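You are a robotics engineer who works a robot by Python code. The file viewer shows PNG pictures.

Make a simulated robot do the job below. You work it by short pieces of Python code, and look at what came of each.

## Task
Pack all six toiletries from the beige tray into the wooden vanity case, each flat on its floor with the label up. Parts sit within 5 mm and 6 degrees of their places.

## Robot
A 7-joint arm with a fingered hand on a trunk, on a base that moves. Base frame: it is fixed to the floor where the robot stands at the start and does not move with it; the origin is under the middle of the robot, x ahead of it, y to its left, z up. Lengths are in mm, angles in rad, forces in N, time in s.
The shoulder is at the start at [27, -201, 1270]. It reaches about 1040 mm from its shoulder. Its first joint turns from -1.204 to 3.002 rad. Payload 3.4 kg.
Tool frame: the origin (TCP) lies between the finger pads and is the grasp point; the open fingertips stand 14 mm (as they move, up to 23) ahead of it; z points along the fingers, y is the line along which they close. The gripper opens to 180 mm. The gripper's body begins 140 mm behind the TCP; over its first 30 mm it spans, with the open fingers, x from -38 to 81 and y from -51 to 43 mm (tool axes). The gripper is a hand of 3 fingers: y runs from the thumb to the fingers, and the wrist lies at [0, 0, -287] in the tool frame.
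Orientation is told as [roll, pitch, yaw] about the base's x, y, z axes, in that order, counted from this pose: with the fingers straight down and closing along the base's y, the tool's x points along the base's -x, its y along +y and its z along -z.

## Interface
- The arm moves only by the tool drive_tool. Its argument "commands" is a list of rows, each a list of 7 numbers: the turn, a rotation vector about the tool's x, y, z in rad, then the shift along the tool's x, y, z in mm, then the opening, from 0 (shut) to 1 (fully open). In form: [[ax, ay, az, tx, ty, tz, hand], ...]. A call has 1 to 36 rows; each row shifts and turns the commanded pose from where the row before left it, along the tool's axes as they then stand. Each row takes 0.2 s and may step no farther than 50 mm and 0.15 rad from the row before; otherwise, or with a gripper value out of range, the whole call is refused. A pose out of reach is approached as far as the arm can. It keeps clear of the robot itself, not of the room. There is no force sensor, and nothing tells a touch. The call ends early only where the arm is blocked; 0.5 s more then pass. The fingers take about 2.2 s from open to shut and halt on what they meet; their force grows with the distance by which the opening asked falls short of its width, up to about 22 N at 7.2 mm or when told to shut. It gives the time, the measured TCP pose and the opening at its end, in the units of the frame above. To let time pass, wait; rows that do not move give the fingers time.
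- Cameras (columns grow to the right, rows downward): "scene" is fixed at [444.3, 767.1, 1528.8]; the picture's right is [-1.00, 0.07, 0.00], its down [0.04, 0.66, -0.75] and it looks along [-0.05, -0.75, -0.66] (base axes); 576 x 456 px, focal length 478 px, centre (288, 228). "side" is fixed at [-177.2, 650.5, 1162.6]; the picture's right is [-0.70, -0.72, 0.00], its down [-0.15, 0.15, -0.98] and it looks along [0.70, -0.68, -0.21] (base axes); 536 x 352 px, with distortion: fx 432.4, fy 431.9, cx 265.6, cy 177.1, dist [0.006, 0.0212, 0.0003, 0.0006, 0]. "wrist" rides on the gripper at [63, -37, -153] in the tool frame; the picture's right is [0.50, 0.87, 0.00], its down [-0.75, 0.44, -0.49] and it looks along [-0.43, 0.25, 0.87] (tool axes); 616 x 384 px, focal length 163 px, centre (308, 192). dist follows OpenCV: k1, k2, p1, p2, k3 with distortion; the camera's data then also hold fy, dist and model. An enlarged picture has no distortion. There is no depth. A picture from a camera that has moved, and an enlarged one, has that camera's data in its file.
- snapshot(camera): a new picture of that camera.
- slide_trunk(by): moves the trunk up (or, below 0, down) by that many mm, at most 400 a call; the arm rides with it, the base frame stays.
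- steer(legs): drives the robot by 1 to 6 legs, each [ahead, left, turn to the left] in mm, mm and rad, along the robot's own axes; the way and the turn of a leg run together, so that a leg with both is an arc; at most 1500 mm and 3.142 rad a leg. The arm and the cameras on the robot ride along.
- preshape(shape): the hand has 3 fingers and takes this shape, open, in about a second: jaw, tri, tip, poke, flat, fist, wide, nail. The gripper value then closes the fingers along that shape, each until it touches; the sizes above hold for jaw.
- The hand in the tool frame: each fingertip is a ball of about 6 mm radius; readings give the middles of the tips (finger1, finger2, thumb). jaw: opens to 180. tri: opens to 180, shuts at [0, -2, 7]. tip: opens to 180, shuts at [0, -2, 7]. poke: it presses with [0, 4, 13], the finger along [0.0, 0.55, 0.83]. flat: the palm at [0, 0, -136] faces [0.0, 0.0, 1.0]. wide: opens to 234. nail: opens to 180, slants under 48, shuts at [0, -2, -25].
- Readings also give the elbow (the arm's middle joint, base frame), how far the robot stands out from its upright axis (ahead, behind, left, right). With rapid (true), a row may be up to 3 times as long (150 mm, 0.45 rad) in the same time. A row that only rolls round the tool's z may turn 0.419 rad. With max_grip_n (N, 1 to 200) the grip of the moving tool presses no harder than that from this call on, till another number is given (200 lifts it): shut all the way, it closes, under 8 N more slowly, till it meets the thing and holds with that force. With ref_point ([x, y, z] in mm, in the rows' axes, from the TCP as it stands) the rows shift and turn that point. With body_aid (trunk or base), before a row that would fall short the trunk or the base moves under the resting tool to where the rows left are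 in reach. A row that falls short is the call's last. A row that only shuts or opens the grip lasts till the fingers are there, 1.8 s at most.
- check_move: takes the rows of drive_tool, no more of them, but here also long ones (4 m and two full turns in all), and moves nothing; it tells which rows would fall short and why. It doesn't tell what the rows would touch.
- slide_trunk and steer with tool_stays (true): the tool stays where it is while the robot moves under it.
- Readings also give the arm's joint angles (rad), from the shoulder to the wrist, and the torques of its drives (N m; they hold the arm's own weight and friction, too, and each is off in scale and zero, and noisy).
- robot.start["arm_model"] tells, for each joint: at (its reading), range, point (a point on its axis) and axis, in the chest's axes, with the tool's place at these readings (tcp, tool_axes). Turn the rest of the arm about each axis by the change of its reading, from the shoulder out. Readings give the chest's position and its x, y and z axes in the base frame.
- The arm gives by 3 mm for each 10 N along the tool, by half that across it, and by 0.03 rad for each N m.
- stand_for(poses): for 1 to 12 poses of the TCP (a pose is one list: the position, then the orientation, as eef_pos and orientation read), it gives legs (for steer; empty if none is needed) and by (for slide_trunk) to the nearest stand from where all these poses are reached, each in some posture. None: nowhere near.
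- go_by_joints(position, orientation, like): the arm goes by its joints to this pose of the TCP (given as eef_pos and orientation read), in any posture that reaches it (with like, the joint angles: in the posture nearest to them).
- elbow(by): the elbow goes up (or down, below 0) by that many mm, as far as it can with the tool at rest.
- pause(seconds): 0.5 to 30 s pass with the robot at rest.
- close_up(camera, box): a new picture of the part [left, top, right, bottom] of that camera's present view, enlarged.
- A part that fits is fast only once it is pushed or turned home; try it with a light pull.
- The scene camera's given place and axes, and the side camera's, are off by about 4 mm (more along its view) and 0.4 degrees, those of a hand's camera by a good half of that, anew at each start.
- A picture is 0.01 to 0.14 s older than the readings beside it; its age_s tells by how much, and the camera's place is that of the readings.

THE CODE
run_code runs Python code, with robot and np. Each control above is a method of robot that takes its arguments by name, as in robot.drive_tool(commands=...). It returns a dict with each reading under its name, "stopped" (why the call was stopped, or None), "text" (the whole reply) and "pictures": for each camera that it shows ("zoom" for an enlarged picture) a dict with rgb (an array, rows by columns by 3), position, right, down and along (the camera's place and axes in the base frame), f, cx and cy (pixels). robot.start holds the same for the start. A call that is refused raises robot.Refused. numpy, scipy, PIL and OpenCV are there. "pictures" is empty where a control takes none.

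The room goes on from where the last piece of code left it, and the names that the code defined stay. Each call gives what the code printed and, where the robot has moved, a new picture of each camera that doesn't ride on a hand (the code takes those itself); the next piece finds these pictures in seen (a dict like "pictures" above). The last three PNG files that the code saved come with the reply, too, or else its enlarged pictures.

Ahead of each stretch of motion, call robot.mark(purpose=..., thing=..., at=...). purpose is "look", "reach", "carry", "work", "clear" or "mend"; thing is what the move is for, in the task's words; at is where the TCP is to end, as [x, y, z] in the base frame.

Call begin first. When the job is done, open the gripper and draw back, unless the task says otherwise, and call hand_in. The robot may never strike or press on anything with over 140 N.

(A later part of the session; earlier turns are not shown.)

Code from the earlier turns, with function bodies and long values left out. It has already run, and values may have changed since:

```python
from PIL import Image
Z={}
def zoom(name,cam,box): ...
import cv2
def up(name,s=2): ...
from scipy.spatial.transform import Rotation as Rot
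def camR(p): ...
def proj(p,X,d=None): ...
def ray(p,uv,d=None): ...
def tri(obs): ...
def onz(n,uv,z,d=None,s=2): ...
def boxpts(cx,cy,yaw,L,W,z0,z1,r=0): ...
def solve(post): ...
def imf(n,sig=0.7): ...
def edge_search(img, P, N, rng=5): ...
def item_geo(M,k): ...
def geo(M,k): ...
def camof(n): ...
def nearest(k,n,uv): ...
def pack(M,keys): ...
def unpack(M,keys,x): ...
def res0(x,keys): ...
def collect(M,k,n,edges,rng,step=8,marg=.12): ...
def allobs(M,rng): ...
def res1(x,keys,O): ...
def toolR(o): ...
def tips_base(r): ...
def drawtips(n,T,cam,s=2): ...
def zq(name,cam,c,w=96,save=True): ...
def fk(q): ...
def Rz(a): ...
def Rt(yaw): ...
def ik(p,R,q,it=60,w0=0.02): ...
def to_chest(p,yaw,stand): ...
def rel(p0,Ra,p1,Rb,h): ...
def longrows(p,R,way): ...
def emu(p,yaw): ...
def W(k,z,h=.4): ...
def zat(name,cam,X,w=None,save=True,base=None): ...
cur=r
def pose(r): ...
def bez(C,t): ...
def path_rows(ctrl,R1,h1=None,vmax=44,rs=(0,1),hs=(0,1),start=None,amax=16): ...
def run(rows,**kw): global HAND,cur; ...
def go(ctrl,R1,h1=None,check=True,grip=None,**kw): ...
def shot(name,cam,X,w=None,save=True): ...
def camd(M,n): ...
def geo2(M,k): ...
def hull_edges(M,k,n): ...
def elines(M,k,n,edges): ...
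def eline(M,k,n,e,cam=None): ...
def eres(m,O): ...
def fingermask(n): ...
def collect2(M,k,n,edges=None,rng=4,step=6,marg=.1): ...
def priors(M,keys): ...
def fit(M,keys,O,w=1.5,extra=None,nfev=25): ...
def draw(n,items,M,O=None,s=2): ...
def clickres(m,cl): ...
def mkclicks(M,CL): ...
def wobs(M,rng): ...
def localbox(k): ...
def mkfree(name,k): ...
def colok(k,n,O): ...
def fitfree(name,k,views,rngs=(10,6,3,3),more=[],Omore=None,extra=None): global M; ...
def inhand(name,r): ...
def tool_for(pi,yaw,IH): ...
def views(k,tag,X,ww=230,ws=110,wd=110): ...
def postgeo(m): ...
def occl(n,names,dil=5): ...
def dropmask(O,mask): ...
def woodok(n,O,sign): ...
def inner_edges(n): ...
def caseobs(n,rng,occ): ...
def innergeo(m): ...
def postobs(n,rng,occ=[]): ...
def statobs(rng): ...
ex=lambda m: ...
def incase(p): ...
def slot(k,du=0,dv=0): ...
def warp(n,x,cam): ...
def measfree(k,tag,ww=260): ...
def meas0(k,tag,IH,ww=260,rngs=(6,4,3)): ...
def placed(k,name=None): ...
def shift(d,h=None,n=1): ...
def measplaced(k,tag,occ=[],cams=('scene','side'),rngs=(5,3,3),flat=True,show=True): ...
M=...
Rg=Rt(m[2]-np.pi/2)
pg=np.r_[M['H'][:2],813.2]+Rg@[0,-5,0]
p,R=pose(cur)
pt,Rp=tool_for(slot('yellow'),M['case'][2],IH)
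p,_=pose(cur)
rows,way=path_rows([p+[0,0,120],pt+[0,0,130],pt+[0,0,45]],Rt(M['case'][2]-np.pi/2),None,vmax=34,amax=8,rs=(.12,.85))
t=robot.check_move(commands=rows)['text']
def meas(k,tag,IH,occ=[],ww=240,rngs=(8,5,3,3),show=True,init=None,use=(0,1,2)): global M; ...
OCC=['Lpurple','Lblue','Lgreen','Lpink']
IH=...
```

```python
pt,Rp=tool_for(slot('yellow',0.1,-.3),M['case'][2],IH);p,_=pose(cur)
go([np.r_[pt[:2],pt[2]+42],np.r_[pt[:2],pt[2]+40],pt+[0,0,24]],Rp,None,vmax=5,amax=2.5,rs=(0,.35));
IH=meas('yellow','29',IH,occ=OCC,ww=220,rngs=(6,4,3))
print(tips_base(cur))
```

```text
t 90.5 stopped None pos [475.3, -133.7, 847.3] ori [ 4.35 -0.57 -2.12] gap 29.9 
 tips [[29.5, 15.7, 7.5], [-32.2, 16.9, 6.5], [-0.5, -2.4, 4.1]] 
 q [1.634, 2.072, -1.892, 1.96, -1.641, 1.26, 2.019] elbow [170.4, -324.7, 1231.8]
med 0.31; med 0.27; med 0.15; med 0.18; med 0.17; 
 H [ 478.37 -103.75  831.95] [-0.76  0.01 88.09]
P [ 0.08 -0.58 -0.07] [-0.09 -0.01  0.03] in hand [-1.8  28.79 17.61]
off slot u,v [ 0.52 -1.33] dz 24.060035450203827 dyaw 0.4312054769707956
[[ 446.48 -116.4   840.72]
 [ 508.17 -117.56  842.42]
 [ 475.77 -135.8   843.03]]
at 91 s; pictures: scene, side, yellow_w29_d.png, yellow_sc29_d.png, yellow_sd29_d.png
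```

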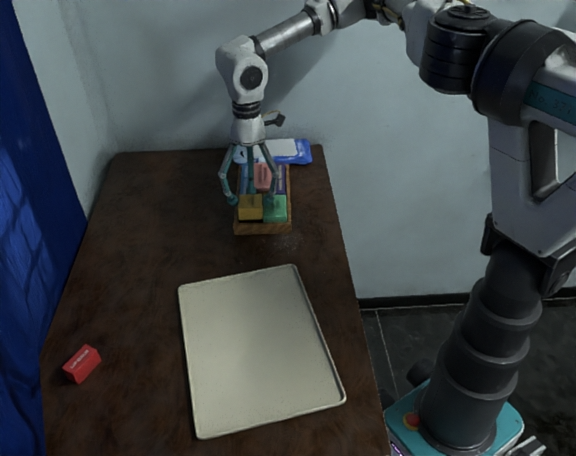

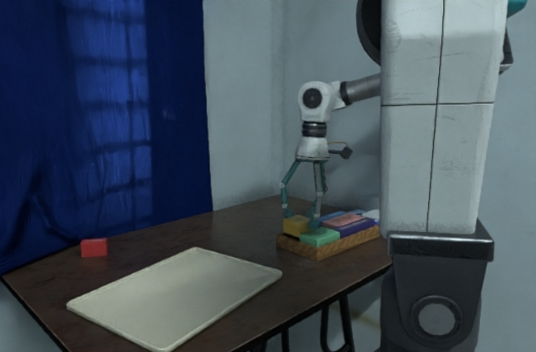

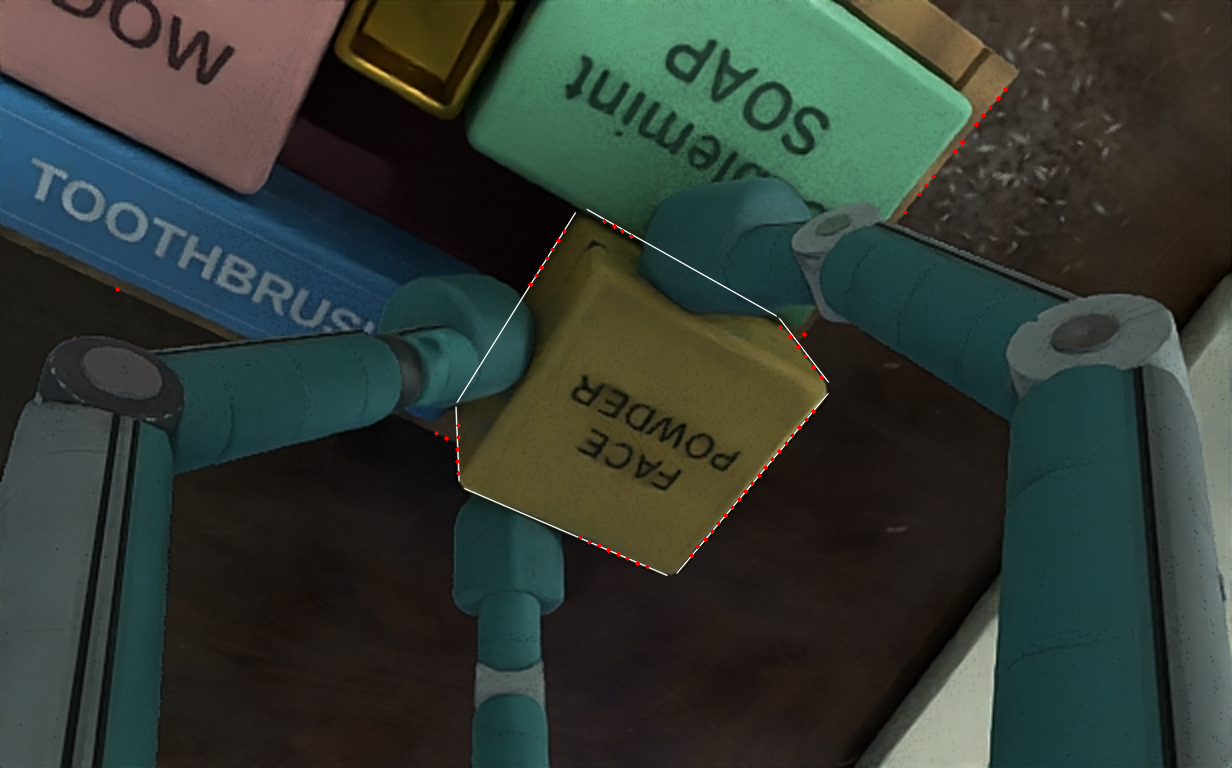

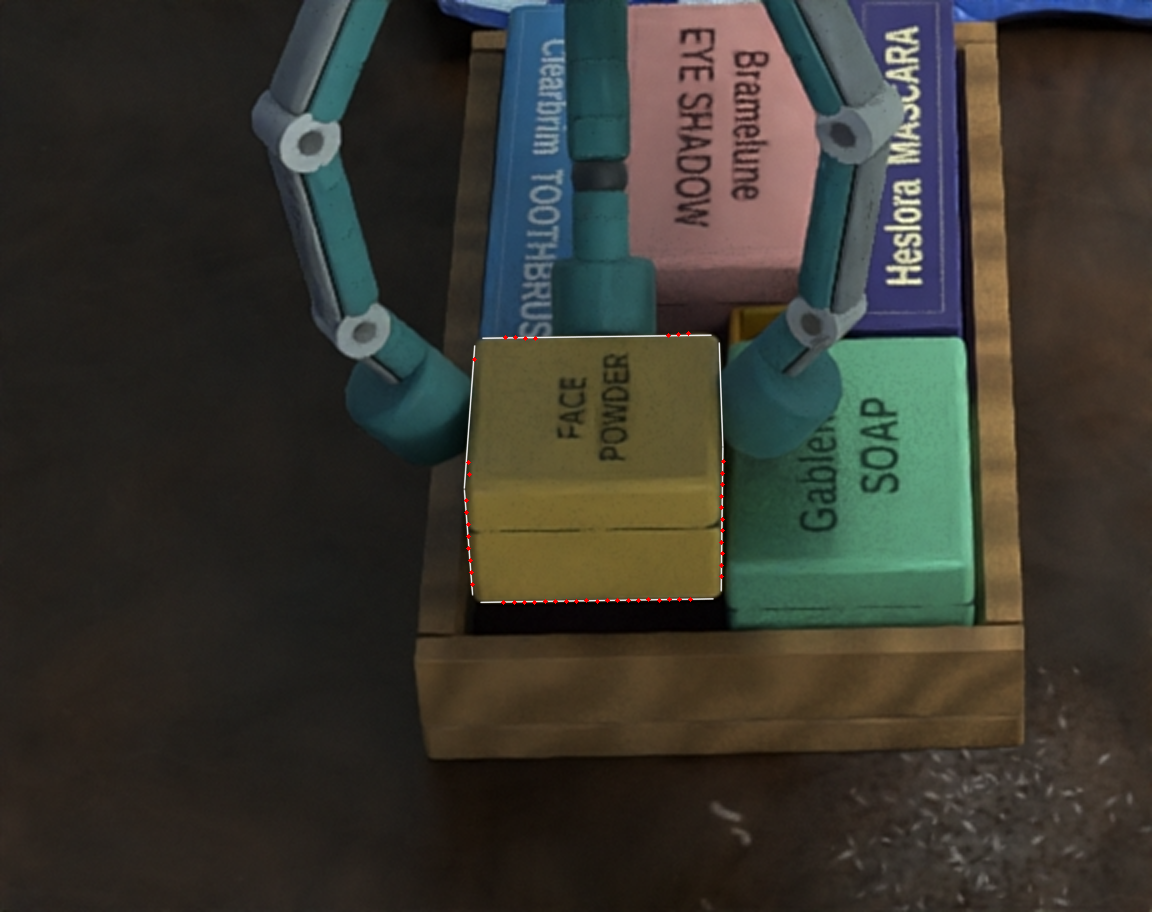

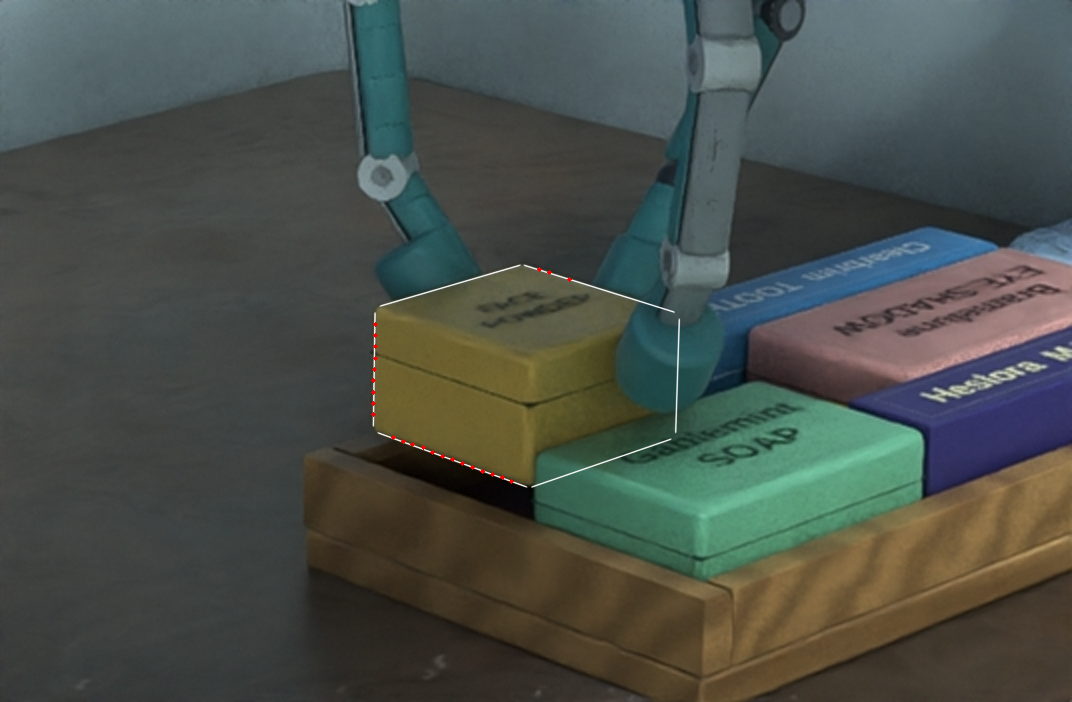

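```python
h=M['H'].copy();d=np.array([0.7,-0.4,-7.6])
run(shift([d[0],d[1],-2.6])+shift([0,0,-5.0],n=2))
h[:3]+=d
IH=meas('yellow','30',IH,occ=OCC,ww=220,rngs=(4,3,3),init=h)
print(tips_base(cur))
```

```text
t 91.5 stopped None pos [475.9, -134.3, 840.2] ori [ 4.3  -0.4  -1.89] gap 29.3 
 tips [[29.5, 15.7, 7.5], [-32.0, 17.4, 5.7], [0.1, -2.2, 6.4]] 
 q [1.63, 2.063, -1.911, 1.95, -1.644, 1.239, 2.018] elbow [174.1, -320.8, 1231.3]
med 2.24; med 2.55; med 0.25; med 0.22; med 0.2; 
 H [ 479.29 -104.59  824.51] [-0.74 -0.56 88.16]
P [0.24 0.1  0.01] [ 0.02 -0.04 -0.01] in hand [-2.3  28.54 17.9 ]
off slot u,v [-0.28 -0.37] dz 16.617664986692603 dyaw 0.5007333444900937
[[ 447.   -117.12  833.69]
 [ 508.5  -117.59  836.04]
 [ 475.79 -136.01  833.65]]
at 91 s; pictures: scene, side, yellow_w30_d.png, yellow_sc30_d.png, yellow_sd30_d.png
```

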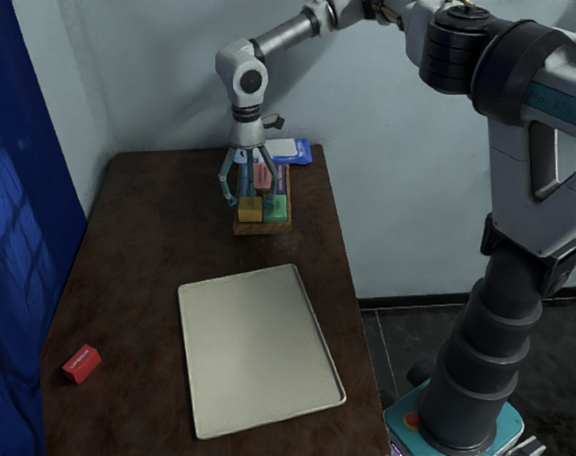

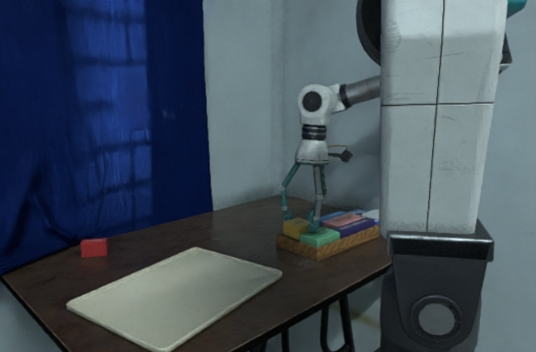

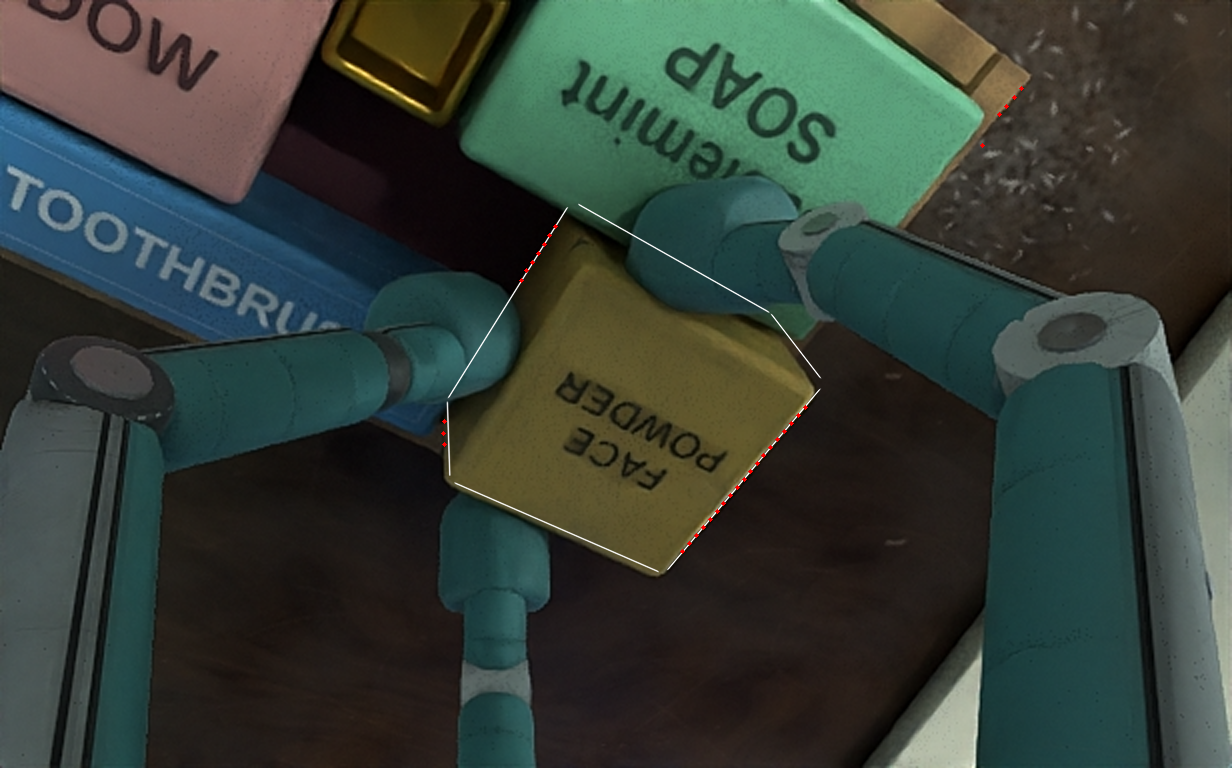

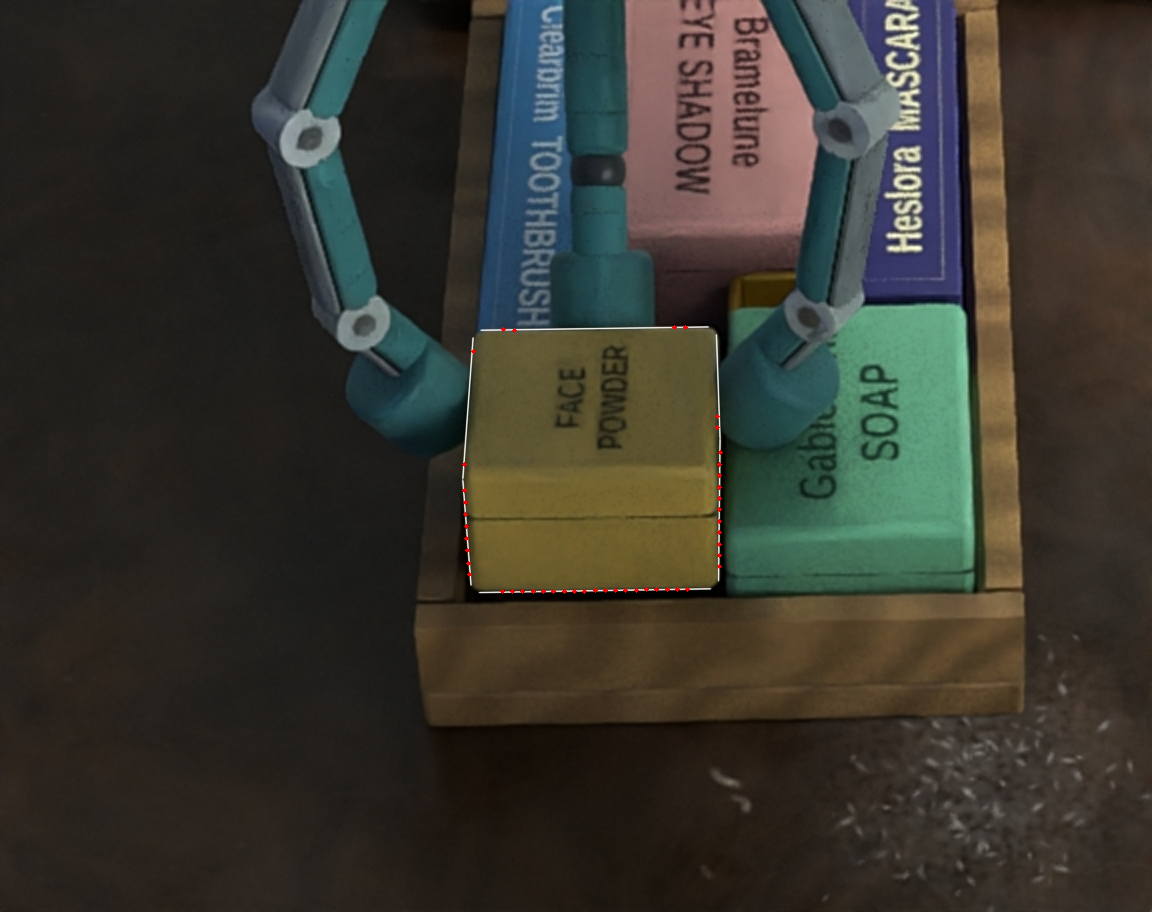

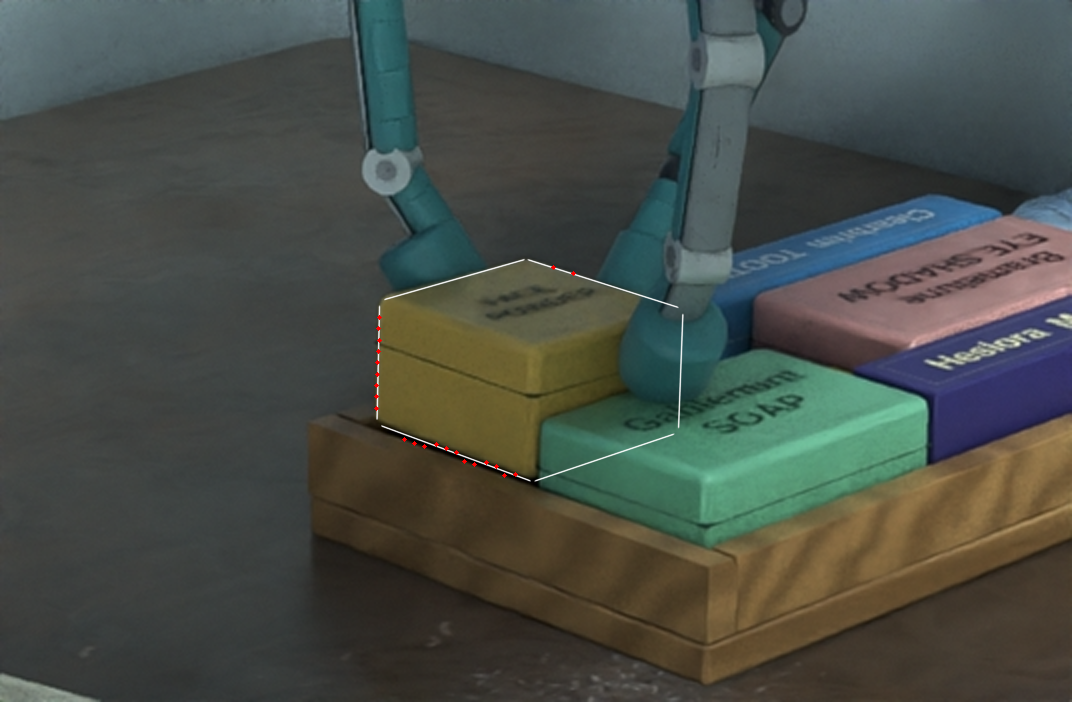

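```python
p,R=pose(cur)
robot.mark(purpose='clear',thing='face powder',at=(p+[0,0,30]).round(1).tolist())
run([[0,0,0,0,0,0,0.42]])
placed('yellow');measplaced('yellow','31',flat=False)
```

```text
t 94.0 stopped None pos [476.0, -134.7, 838.8] ori [ 4.18 -0.52 -2.01] gap 75.4 
 tips [[37.0, 22.3, 6.8], [-38.5, 21.8, 6.9], [-0.3, -43.7, 7.6]] 
 q [1.63, 2.063, -1.913, 1.946, -1.644, 1.237, 2.016] elbow [174.1, -320.8, 1231.3]
med 0.3; med 0.27; med 0.28; 
 yellow off slot u,v [-2.01  0.29] dz 0.14 tilt [-0.79  0.08] dyaw 1.43
at 94 s; pictures: scene, side, Lyellow_sc31_d.png, Lyellow_sd31_d.png
```

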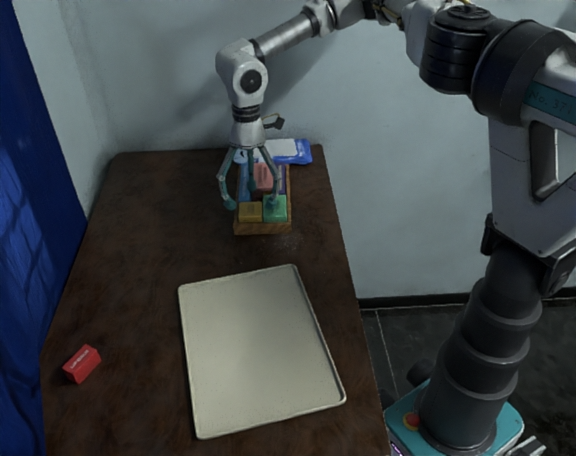

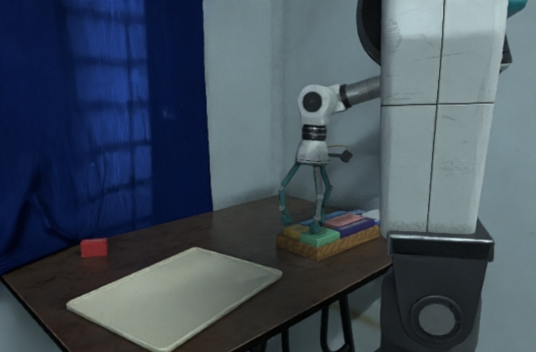

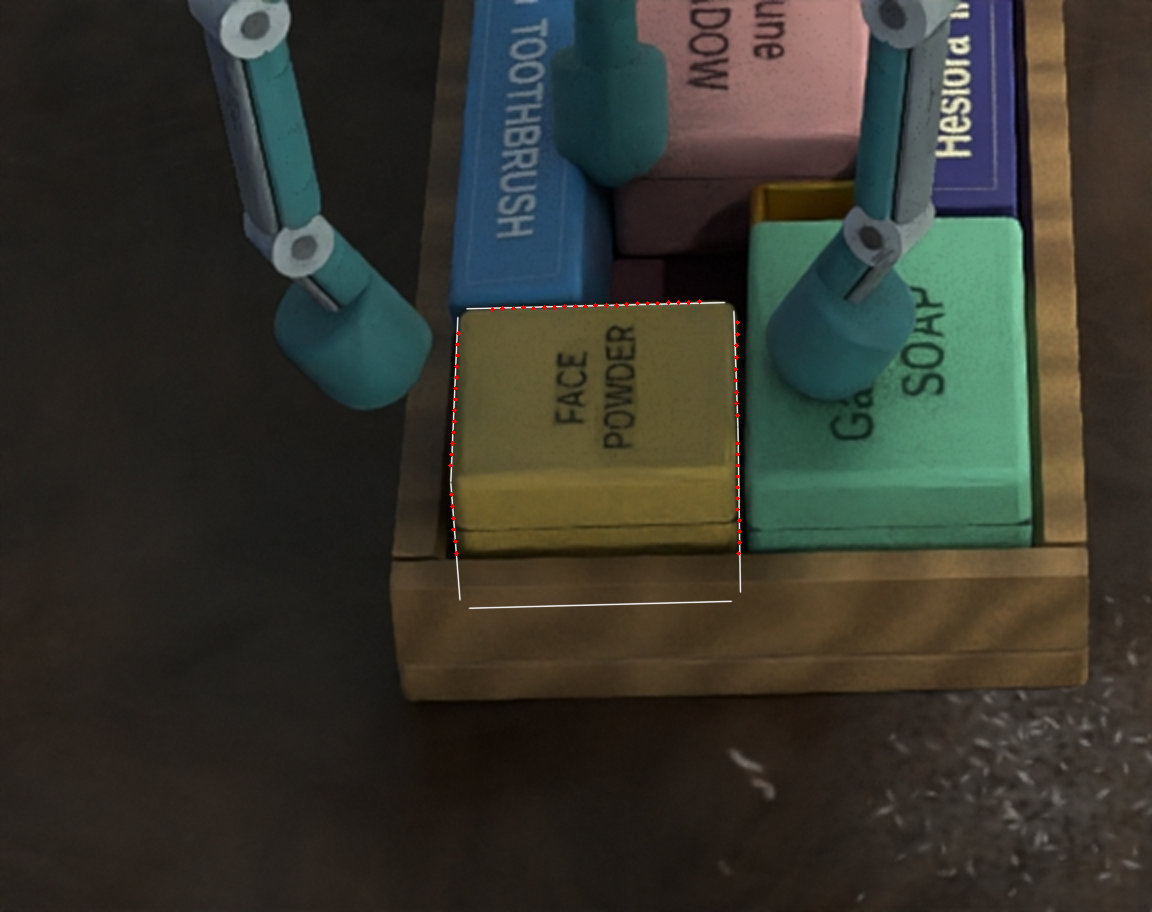

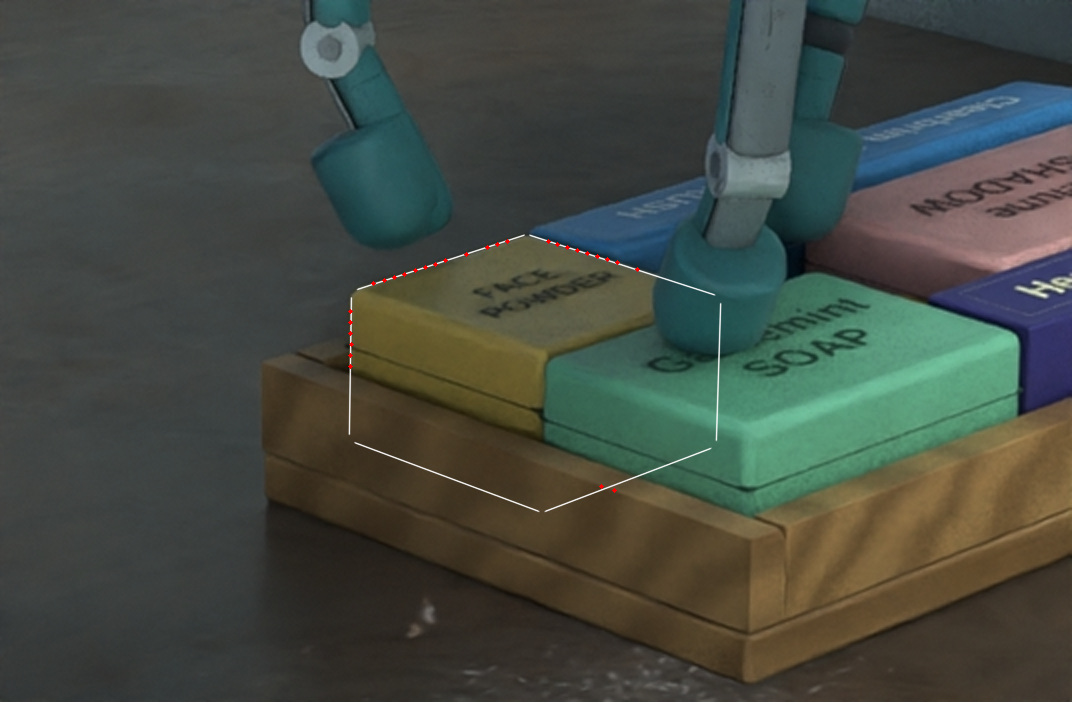

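```python
c=slot('red');M['P31']=np.zeros(6)
shot('gap_w31','wrist',c+[0,10,17],200);shot('all_w31','wrist',c+[-15,0,17],330);shot('all_sc31','scene',slot('red')+[-14,-20,10],96);shot('all_sd31','side',slot('red')+[-14,-20,10],110)
LS=['Lpurple','Lblue','Lgreen','Lpink','Lyellow']
for k in ('blue','green','yellow','pink'): M[k][5]=33.7; 
for n in LS: mkfree(n,n[1:]); M[n][2]=slot(n[1:])[2]; M[n][3:5]=0
def topedges(k,n):
    return [e for e in hull_edges(M,k,n) if min(e)>3]
def packobs(views,LS,rng):
    O=[]
    for n in views:
        for k in LS: O+=colok(k[1:],n,collect2(M,k,n,topedges(k,n),rng))
        O+=caseobs(n,rng,LS)
        if '_w' in n: O+=dropmask(collect2(M,'post',n,[e for e in hull_edges(M,'post',n) if min(e)>3],rng,4),occl(n,LS,2))
    return O
VV=['gap_w31','all_w31','all_sc31','all_sd31']
exf=lambda m:np.concatenate([np.r_[(m[k][2]-slot(k[1:])[2])*20,m[k][3:5]*2000] for k in LS])
for rng in(5,3,3):
    O=packobs(VV,LS,rng);M=fit(M,LS+['P31'],O,extra=exf,nfev=12)
print()
for k in LS:print(k,incase(M[k])-incase(slot(k[1:])),round((np.degrees(M[k][5]-M['case'][2])+45)%90-45,2))
print(M['P31'])
for n in VV[:3]:draw(n,LS+['post'],M,O)
```

```text
med 0.16; med 0.19; med 0.19; 
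Lpurple [-0.99 -0.31] -0.45
Lblue [-0.64  2.7 ] -0.15
Lgreen [ 0.25 -0.67] 0.1
Lpink [0.28 0.61] -0.17
Lyellow [-1.54 -0.41] 1.09
[ 0.25  0.03 -0.41  0.    0.   -0.  ]
at 94 s; pictures: gap_w31_d.png, all_w31_d.png, all_sc31_d.png
```

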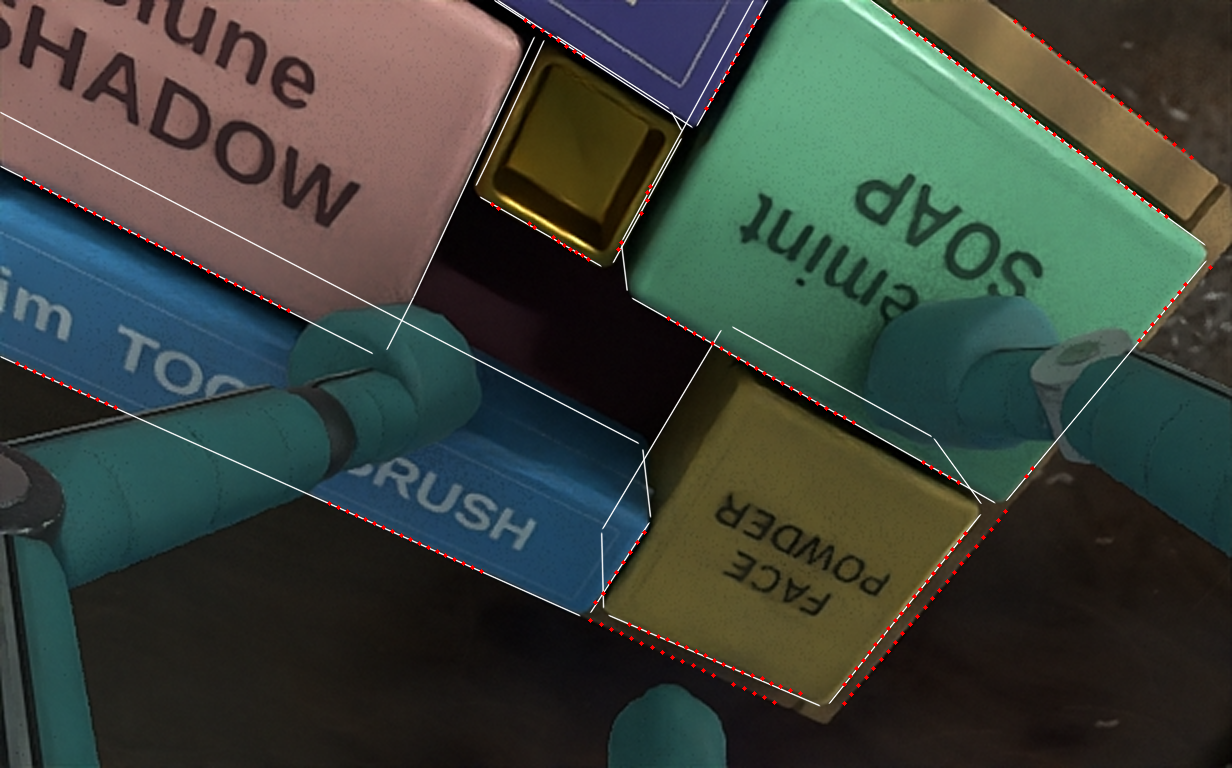

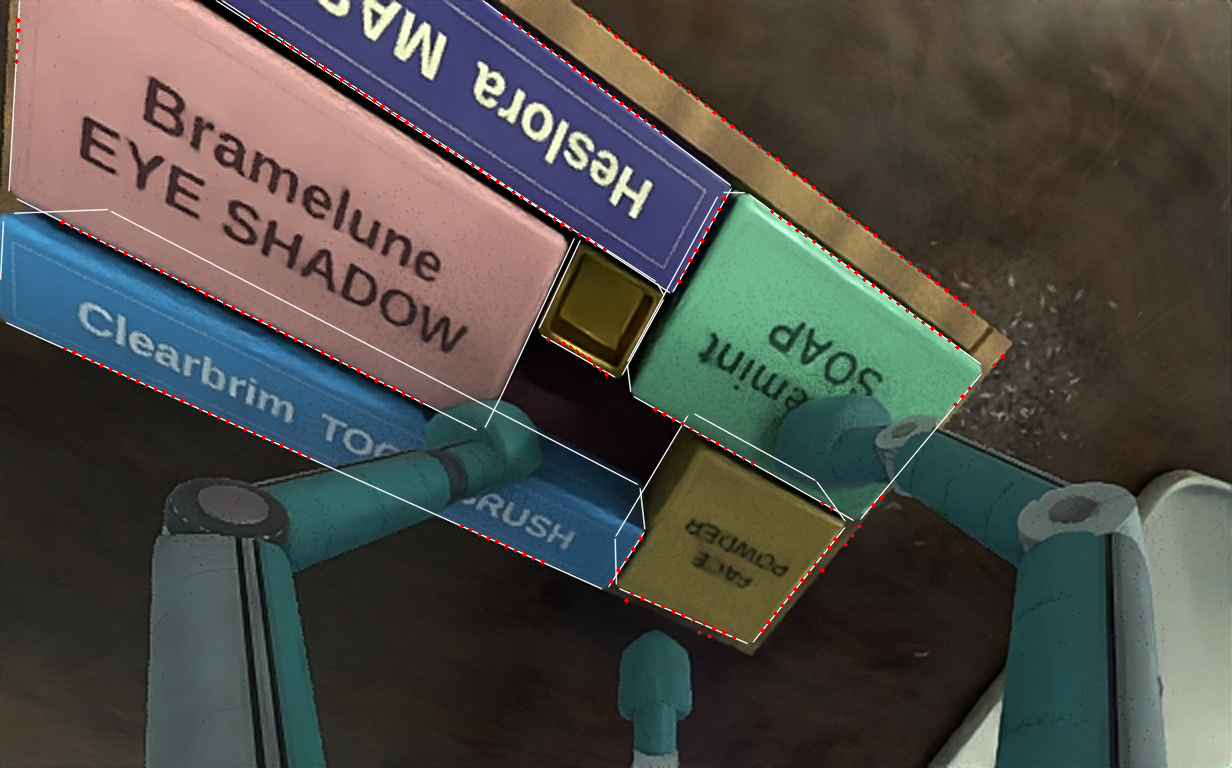

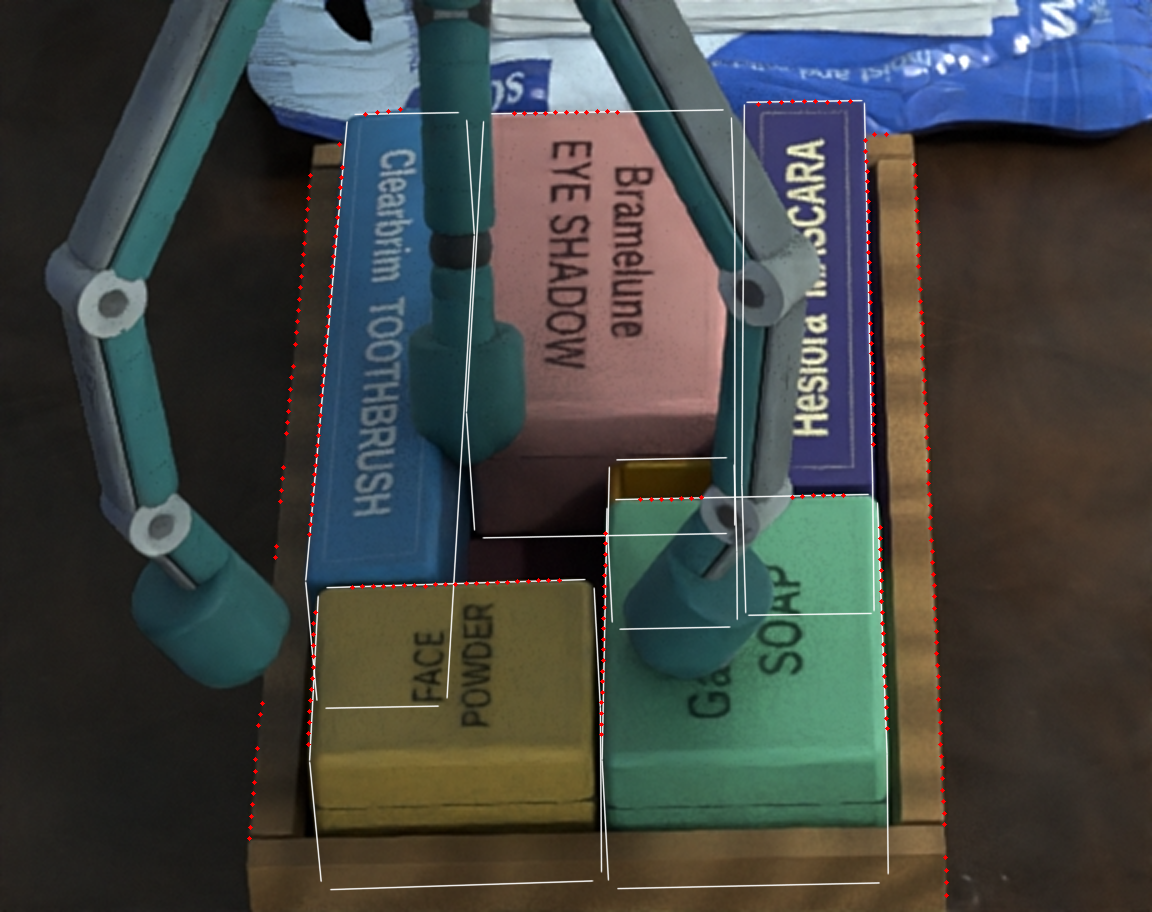

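```python
def uv(u,v,z):
    c=M['case'];return np.array([c[0]+u*np.cos(c[2])+v*np.sin(c[2]),c[1]+u*np.sin(c[2])-v*np.cos(c[2]),z])
p,R=pose(cur);th=np.array([0,-52.7,7.3])
def tcp_th(u,v,z): return uv(u,v,z)-R@th
a,b=tcp_th(43,14,838),tcp_th(43,14,820.5)
robot.mark(purpose='work',thing='face powder',at=tcp_th(52,14,820.5).round(1).tolist())
rows,way=path_rows([p+[0,0,16],a+[0,-8,8],a+[0,0,4],b],R,0.52,vmax=12,amax=4,hs=(.1,.6))
for w in way:
    r_=6.2+89*w[2];t=w[0]+w[1]@[0,-r_,7.3];f=w[0]+w[1]@[.866*r_,r_/2,7.3];print('thumb',incase(t).round(1),t[2].round(1),'f1',incase(f).round(1),f[2].round(1))
```

```text
thumb [10.1 25.7] 831.0 f1 [ 75.8 -12.9] 835.5
thumb [11.6 24.4] 836.2 f1 [ 80.6 -16.1] 840.9
thumb [18.5 21.6] 840.7 f1 [ 90.8 -20.9] 845.6
thumb [27.5 18.2] 841.9 f1 [103.1 -26.2] 847.1
thumb [36.7 15.3] 838.6 f1 [114.9 -30.7] 844.0
thumb [42.3 14.1] 829.9 f1 [120.5 -31.8] 835.3
thumb [43.2 14. ] 823.3 f1 [121.4 -31.9] 828.6
thumb [43.2 14. ] 820.5 f1 [121.5 -32. ] 825.8
at 94 s; pictures: none, as the robot has not moved
```

```python
print(robot.check_move(commands=rows)['text'][:25]);run(rows)
T=tips_base(cur);tu=incase(T[2]);print('thumb',tu,T[2][2])
if abs(tu[1]-14)<3 and tu[0]<48 and T[2][2]<823:
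    d=uv(52.0,14,0)-uv(tu[0],14,0)
    run(shift(d*.6,n=2)+shift(d*.4,n=3))
    T=tips_base(cur);print('thumb',incase(T[2]),T[2][2])
    M['Lyellow'][:2]=slot('yellow',.8,-.3)[:2];M['Lblue'][:2]=slot('blue',-.5,.8)[:2]
    M['P32']=np.zeros(6);c=slot('red')
    shot('gap_w32','wrist',c+[0,10,17],220);shot('all_w32','wrist',c+[-15,0,17],330);shot('all_sc32','scene',c+[-14,-20,10],96);shot('all_sd32','side',c+[-14,-20,10],110)
    VV=['gap_w32','all_w32','all_sc32','all_sd32']
    for rng in(6,4,3):
        O=packobs(VV,LS,rng);M=fit(M,LS+['P32'],O,extra=exf,nfev=12)
    print()
    for k in LS:print(k,incase(M[k])-incase(slot(k[1:])),round((np.degrees(M[k][5]-M['case'][2])+45)%90-45,2))
    for n in VV[:3]:draw(n,LS+['post'],M,O)
```

```text
every row is in reach
fin
t 96.1 stopped None pos [466.4, -90.9, 831.8] ori [ 4.35 -0.34 -1.89] gap 92.8 
 tips [[44.9, 26.7, 7.4], [-45.8, 25.6, 7.1], [0.1, -52.5, 6.3]] 
 q [1.597, 2.004, -1.925, 2.033, -1.681, 1.197, 2.164] elbow [195.6, -316.6, 1235.9]
thumb [44.61 14.43] 821.5316104015601
t 97.3 stopped None pos [466.4, -85.4, 831.6] ori [ 4.35 -0.46 -1.89] gap 93.1 
 tips [[44.9, 26.7, 7.4], [-45.8, 25.6, 7.1], [0.1, -52.5, 6.3]] 
 q [1.595, 1.99, -1.925, 2.04, -1.684, 1.196, 2.185] elbow [204.1, -318.7, 1237.7]
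thumb [50.11 14.23] 821.3315541569375
med 0.18; med 0.17; med 0.17; 
Lpurple [-0.79 -0.33] -0.51
Lblue [-0.56  0.79] -0.13
Lgreen [ 0.45 -0.76] 0.06
Lpink [0.64 0.34] -0.2
Lyellow [0.12 0.1 ] 0.17
at 97 s; pictures: scene, side, gap_w32_d.png, all_w32_d.png, all_sc32_d.png
```

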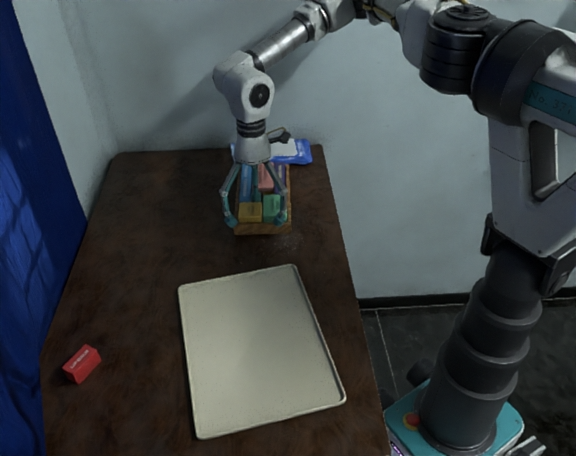

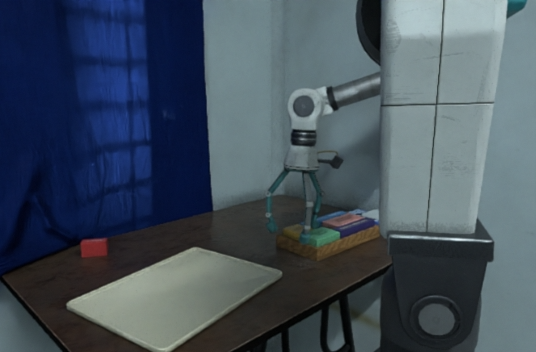

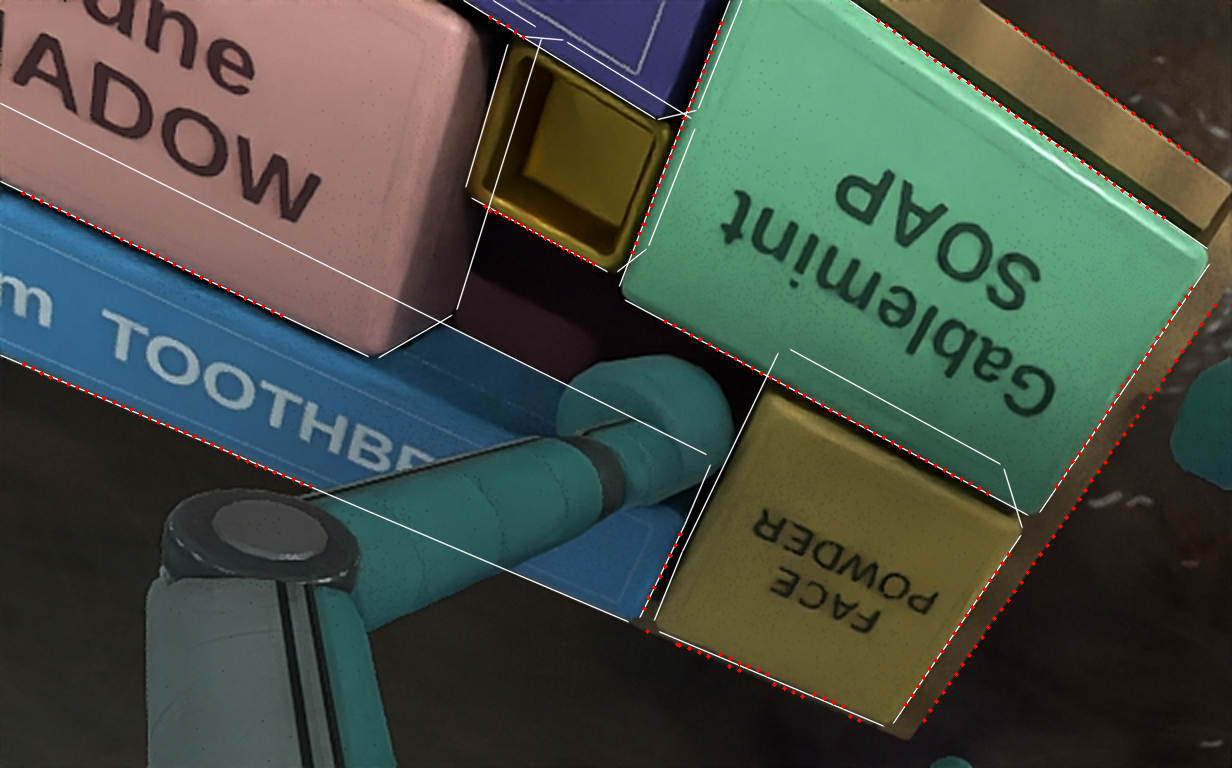

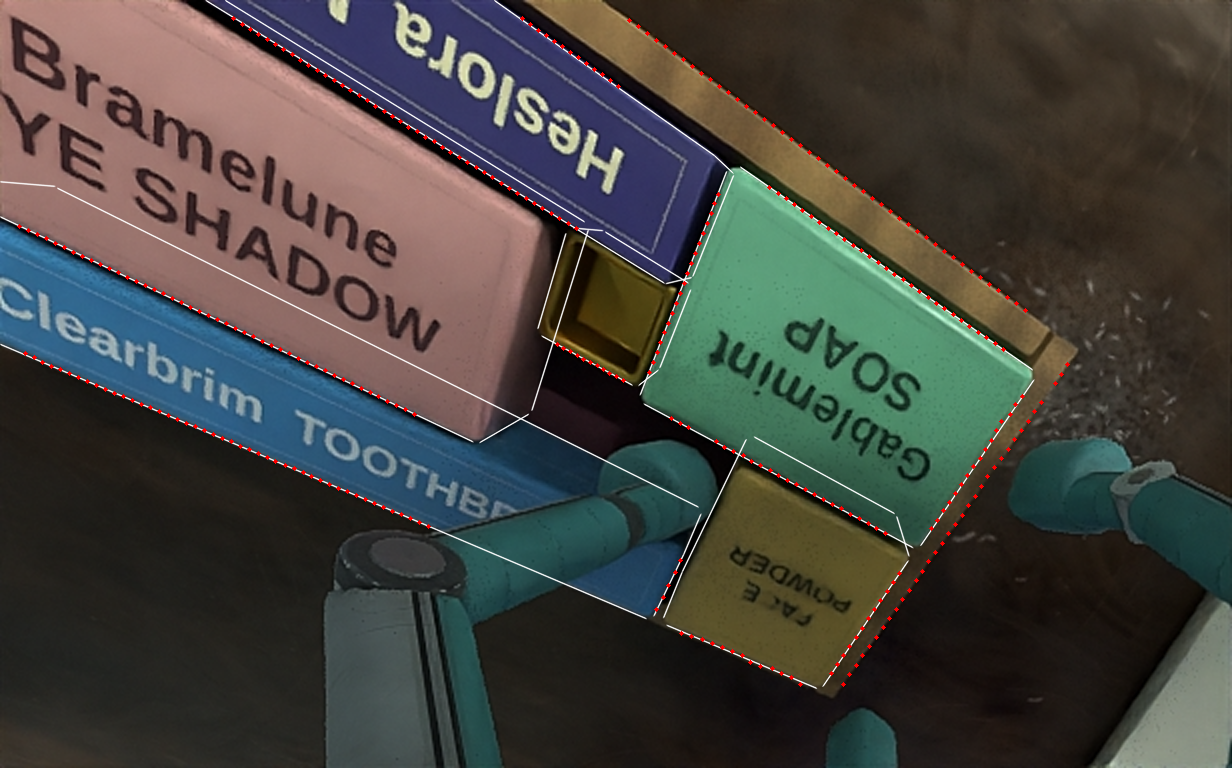

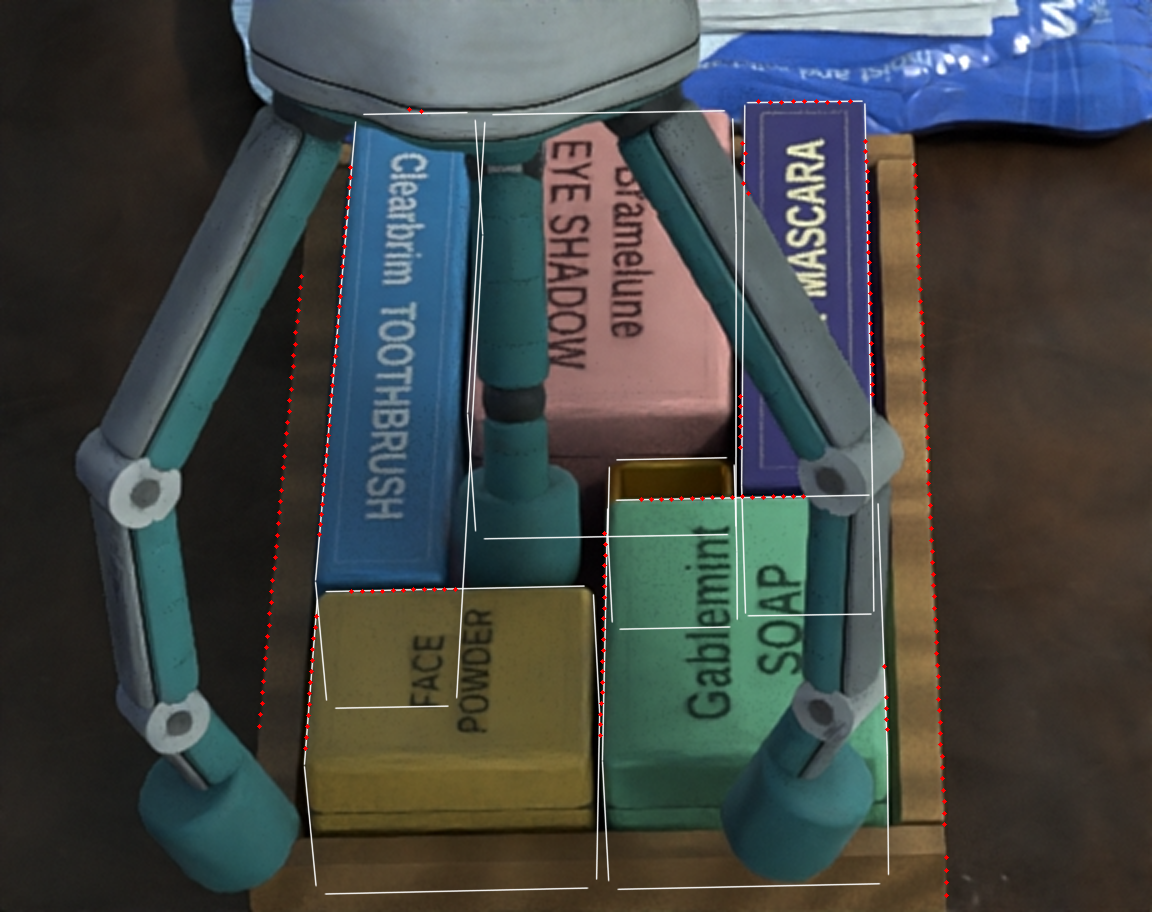

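```python
shot('cur_w32','wrist',[850,250,900],200);shot('cur_sd32','side',[850,250,900],200)
def warp(n,x,cam):
    ys=np.arange(450,50,-.5);zs=np.arange(1100,780,-.5);Y,Zz=np.meshgrid(ys,zs)
    u,_=proj(Z[n],np.c_[np.full(Y.size,x),Y.ravel(),Zz.ravel()],cam)
    return cv2.remap(Z[n]['rgb'],(u[:,0]-.5).reshape(Y.shape).astype(np.float32),(u[:,1]-.5).reshape(Y.shape).astype(np.float32),cv2.INTER_LINEAR)
a=[warp('cur_w32',850,camd(M,'cur_w32')),warp('cur_sd32',850,M['side'])]
im=np.concatenate(a,1);im=(255*np.clip(im/200.,0,1)**.6).astype(np.uint8);Image.fromarray(im).save('warp.png');print(Z['cur_w32']['position'])
```

```text
[ 402.  -130.6  979.8]
at 97 s; pictures: cur_w32_u.png, cur_sd32_u.png, warp.png
```

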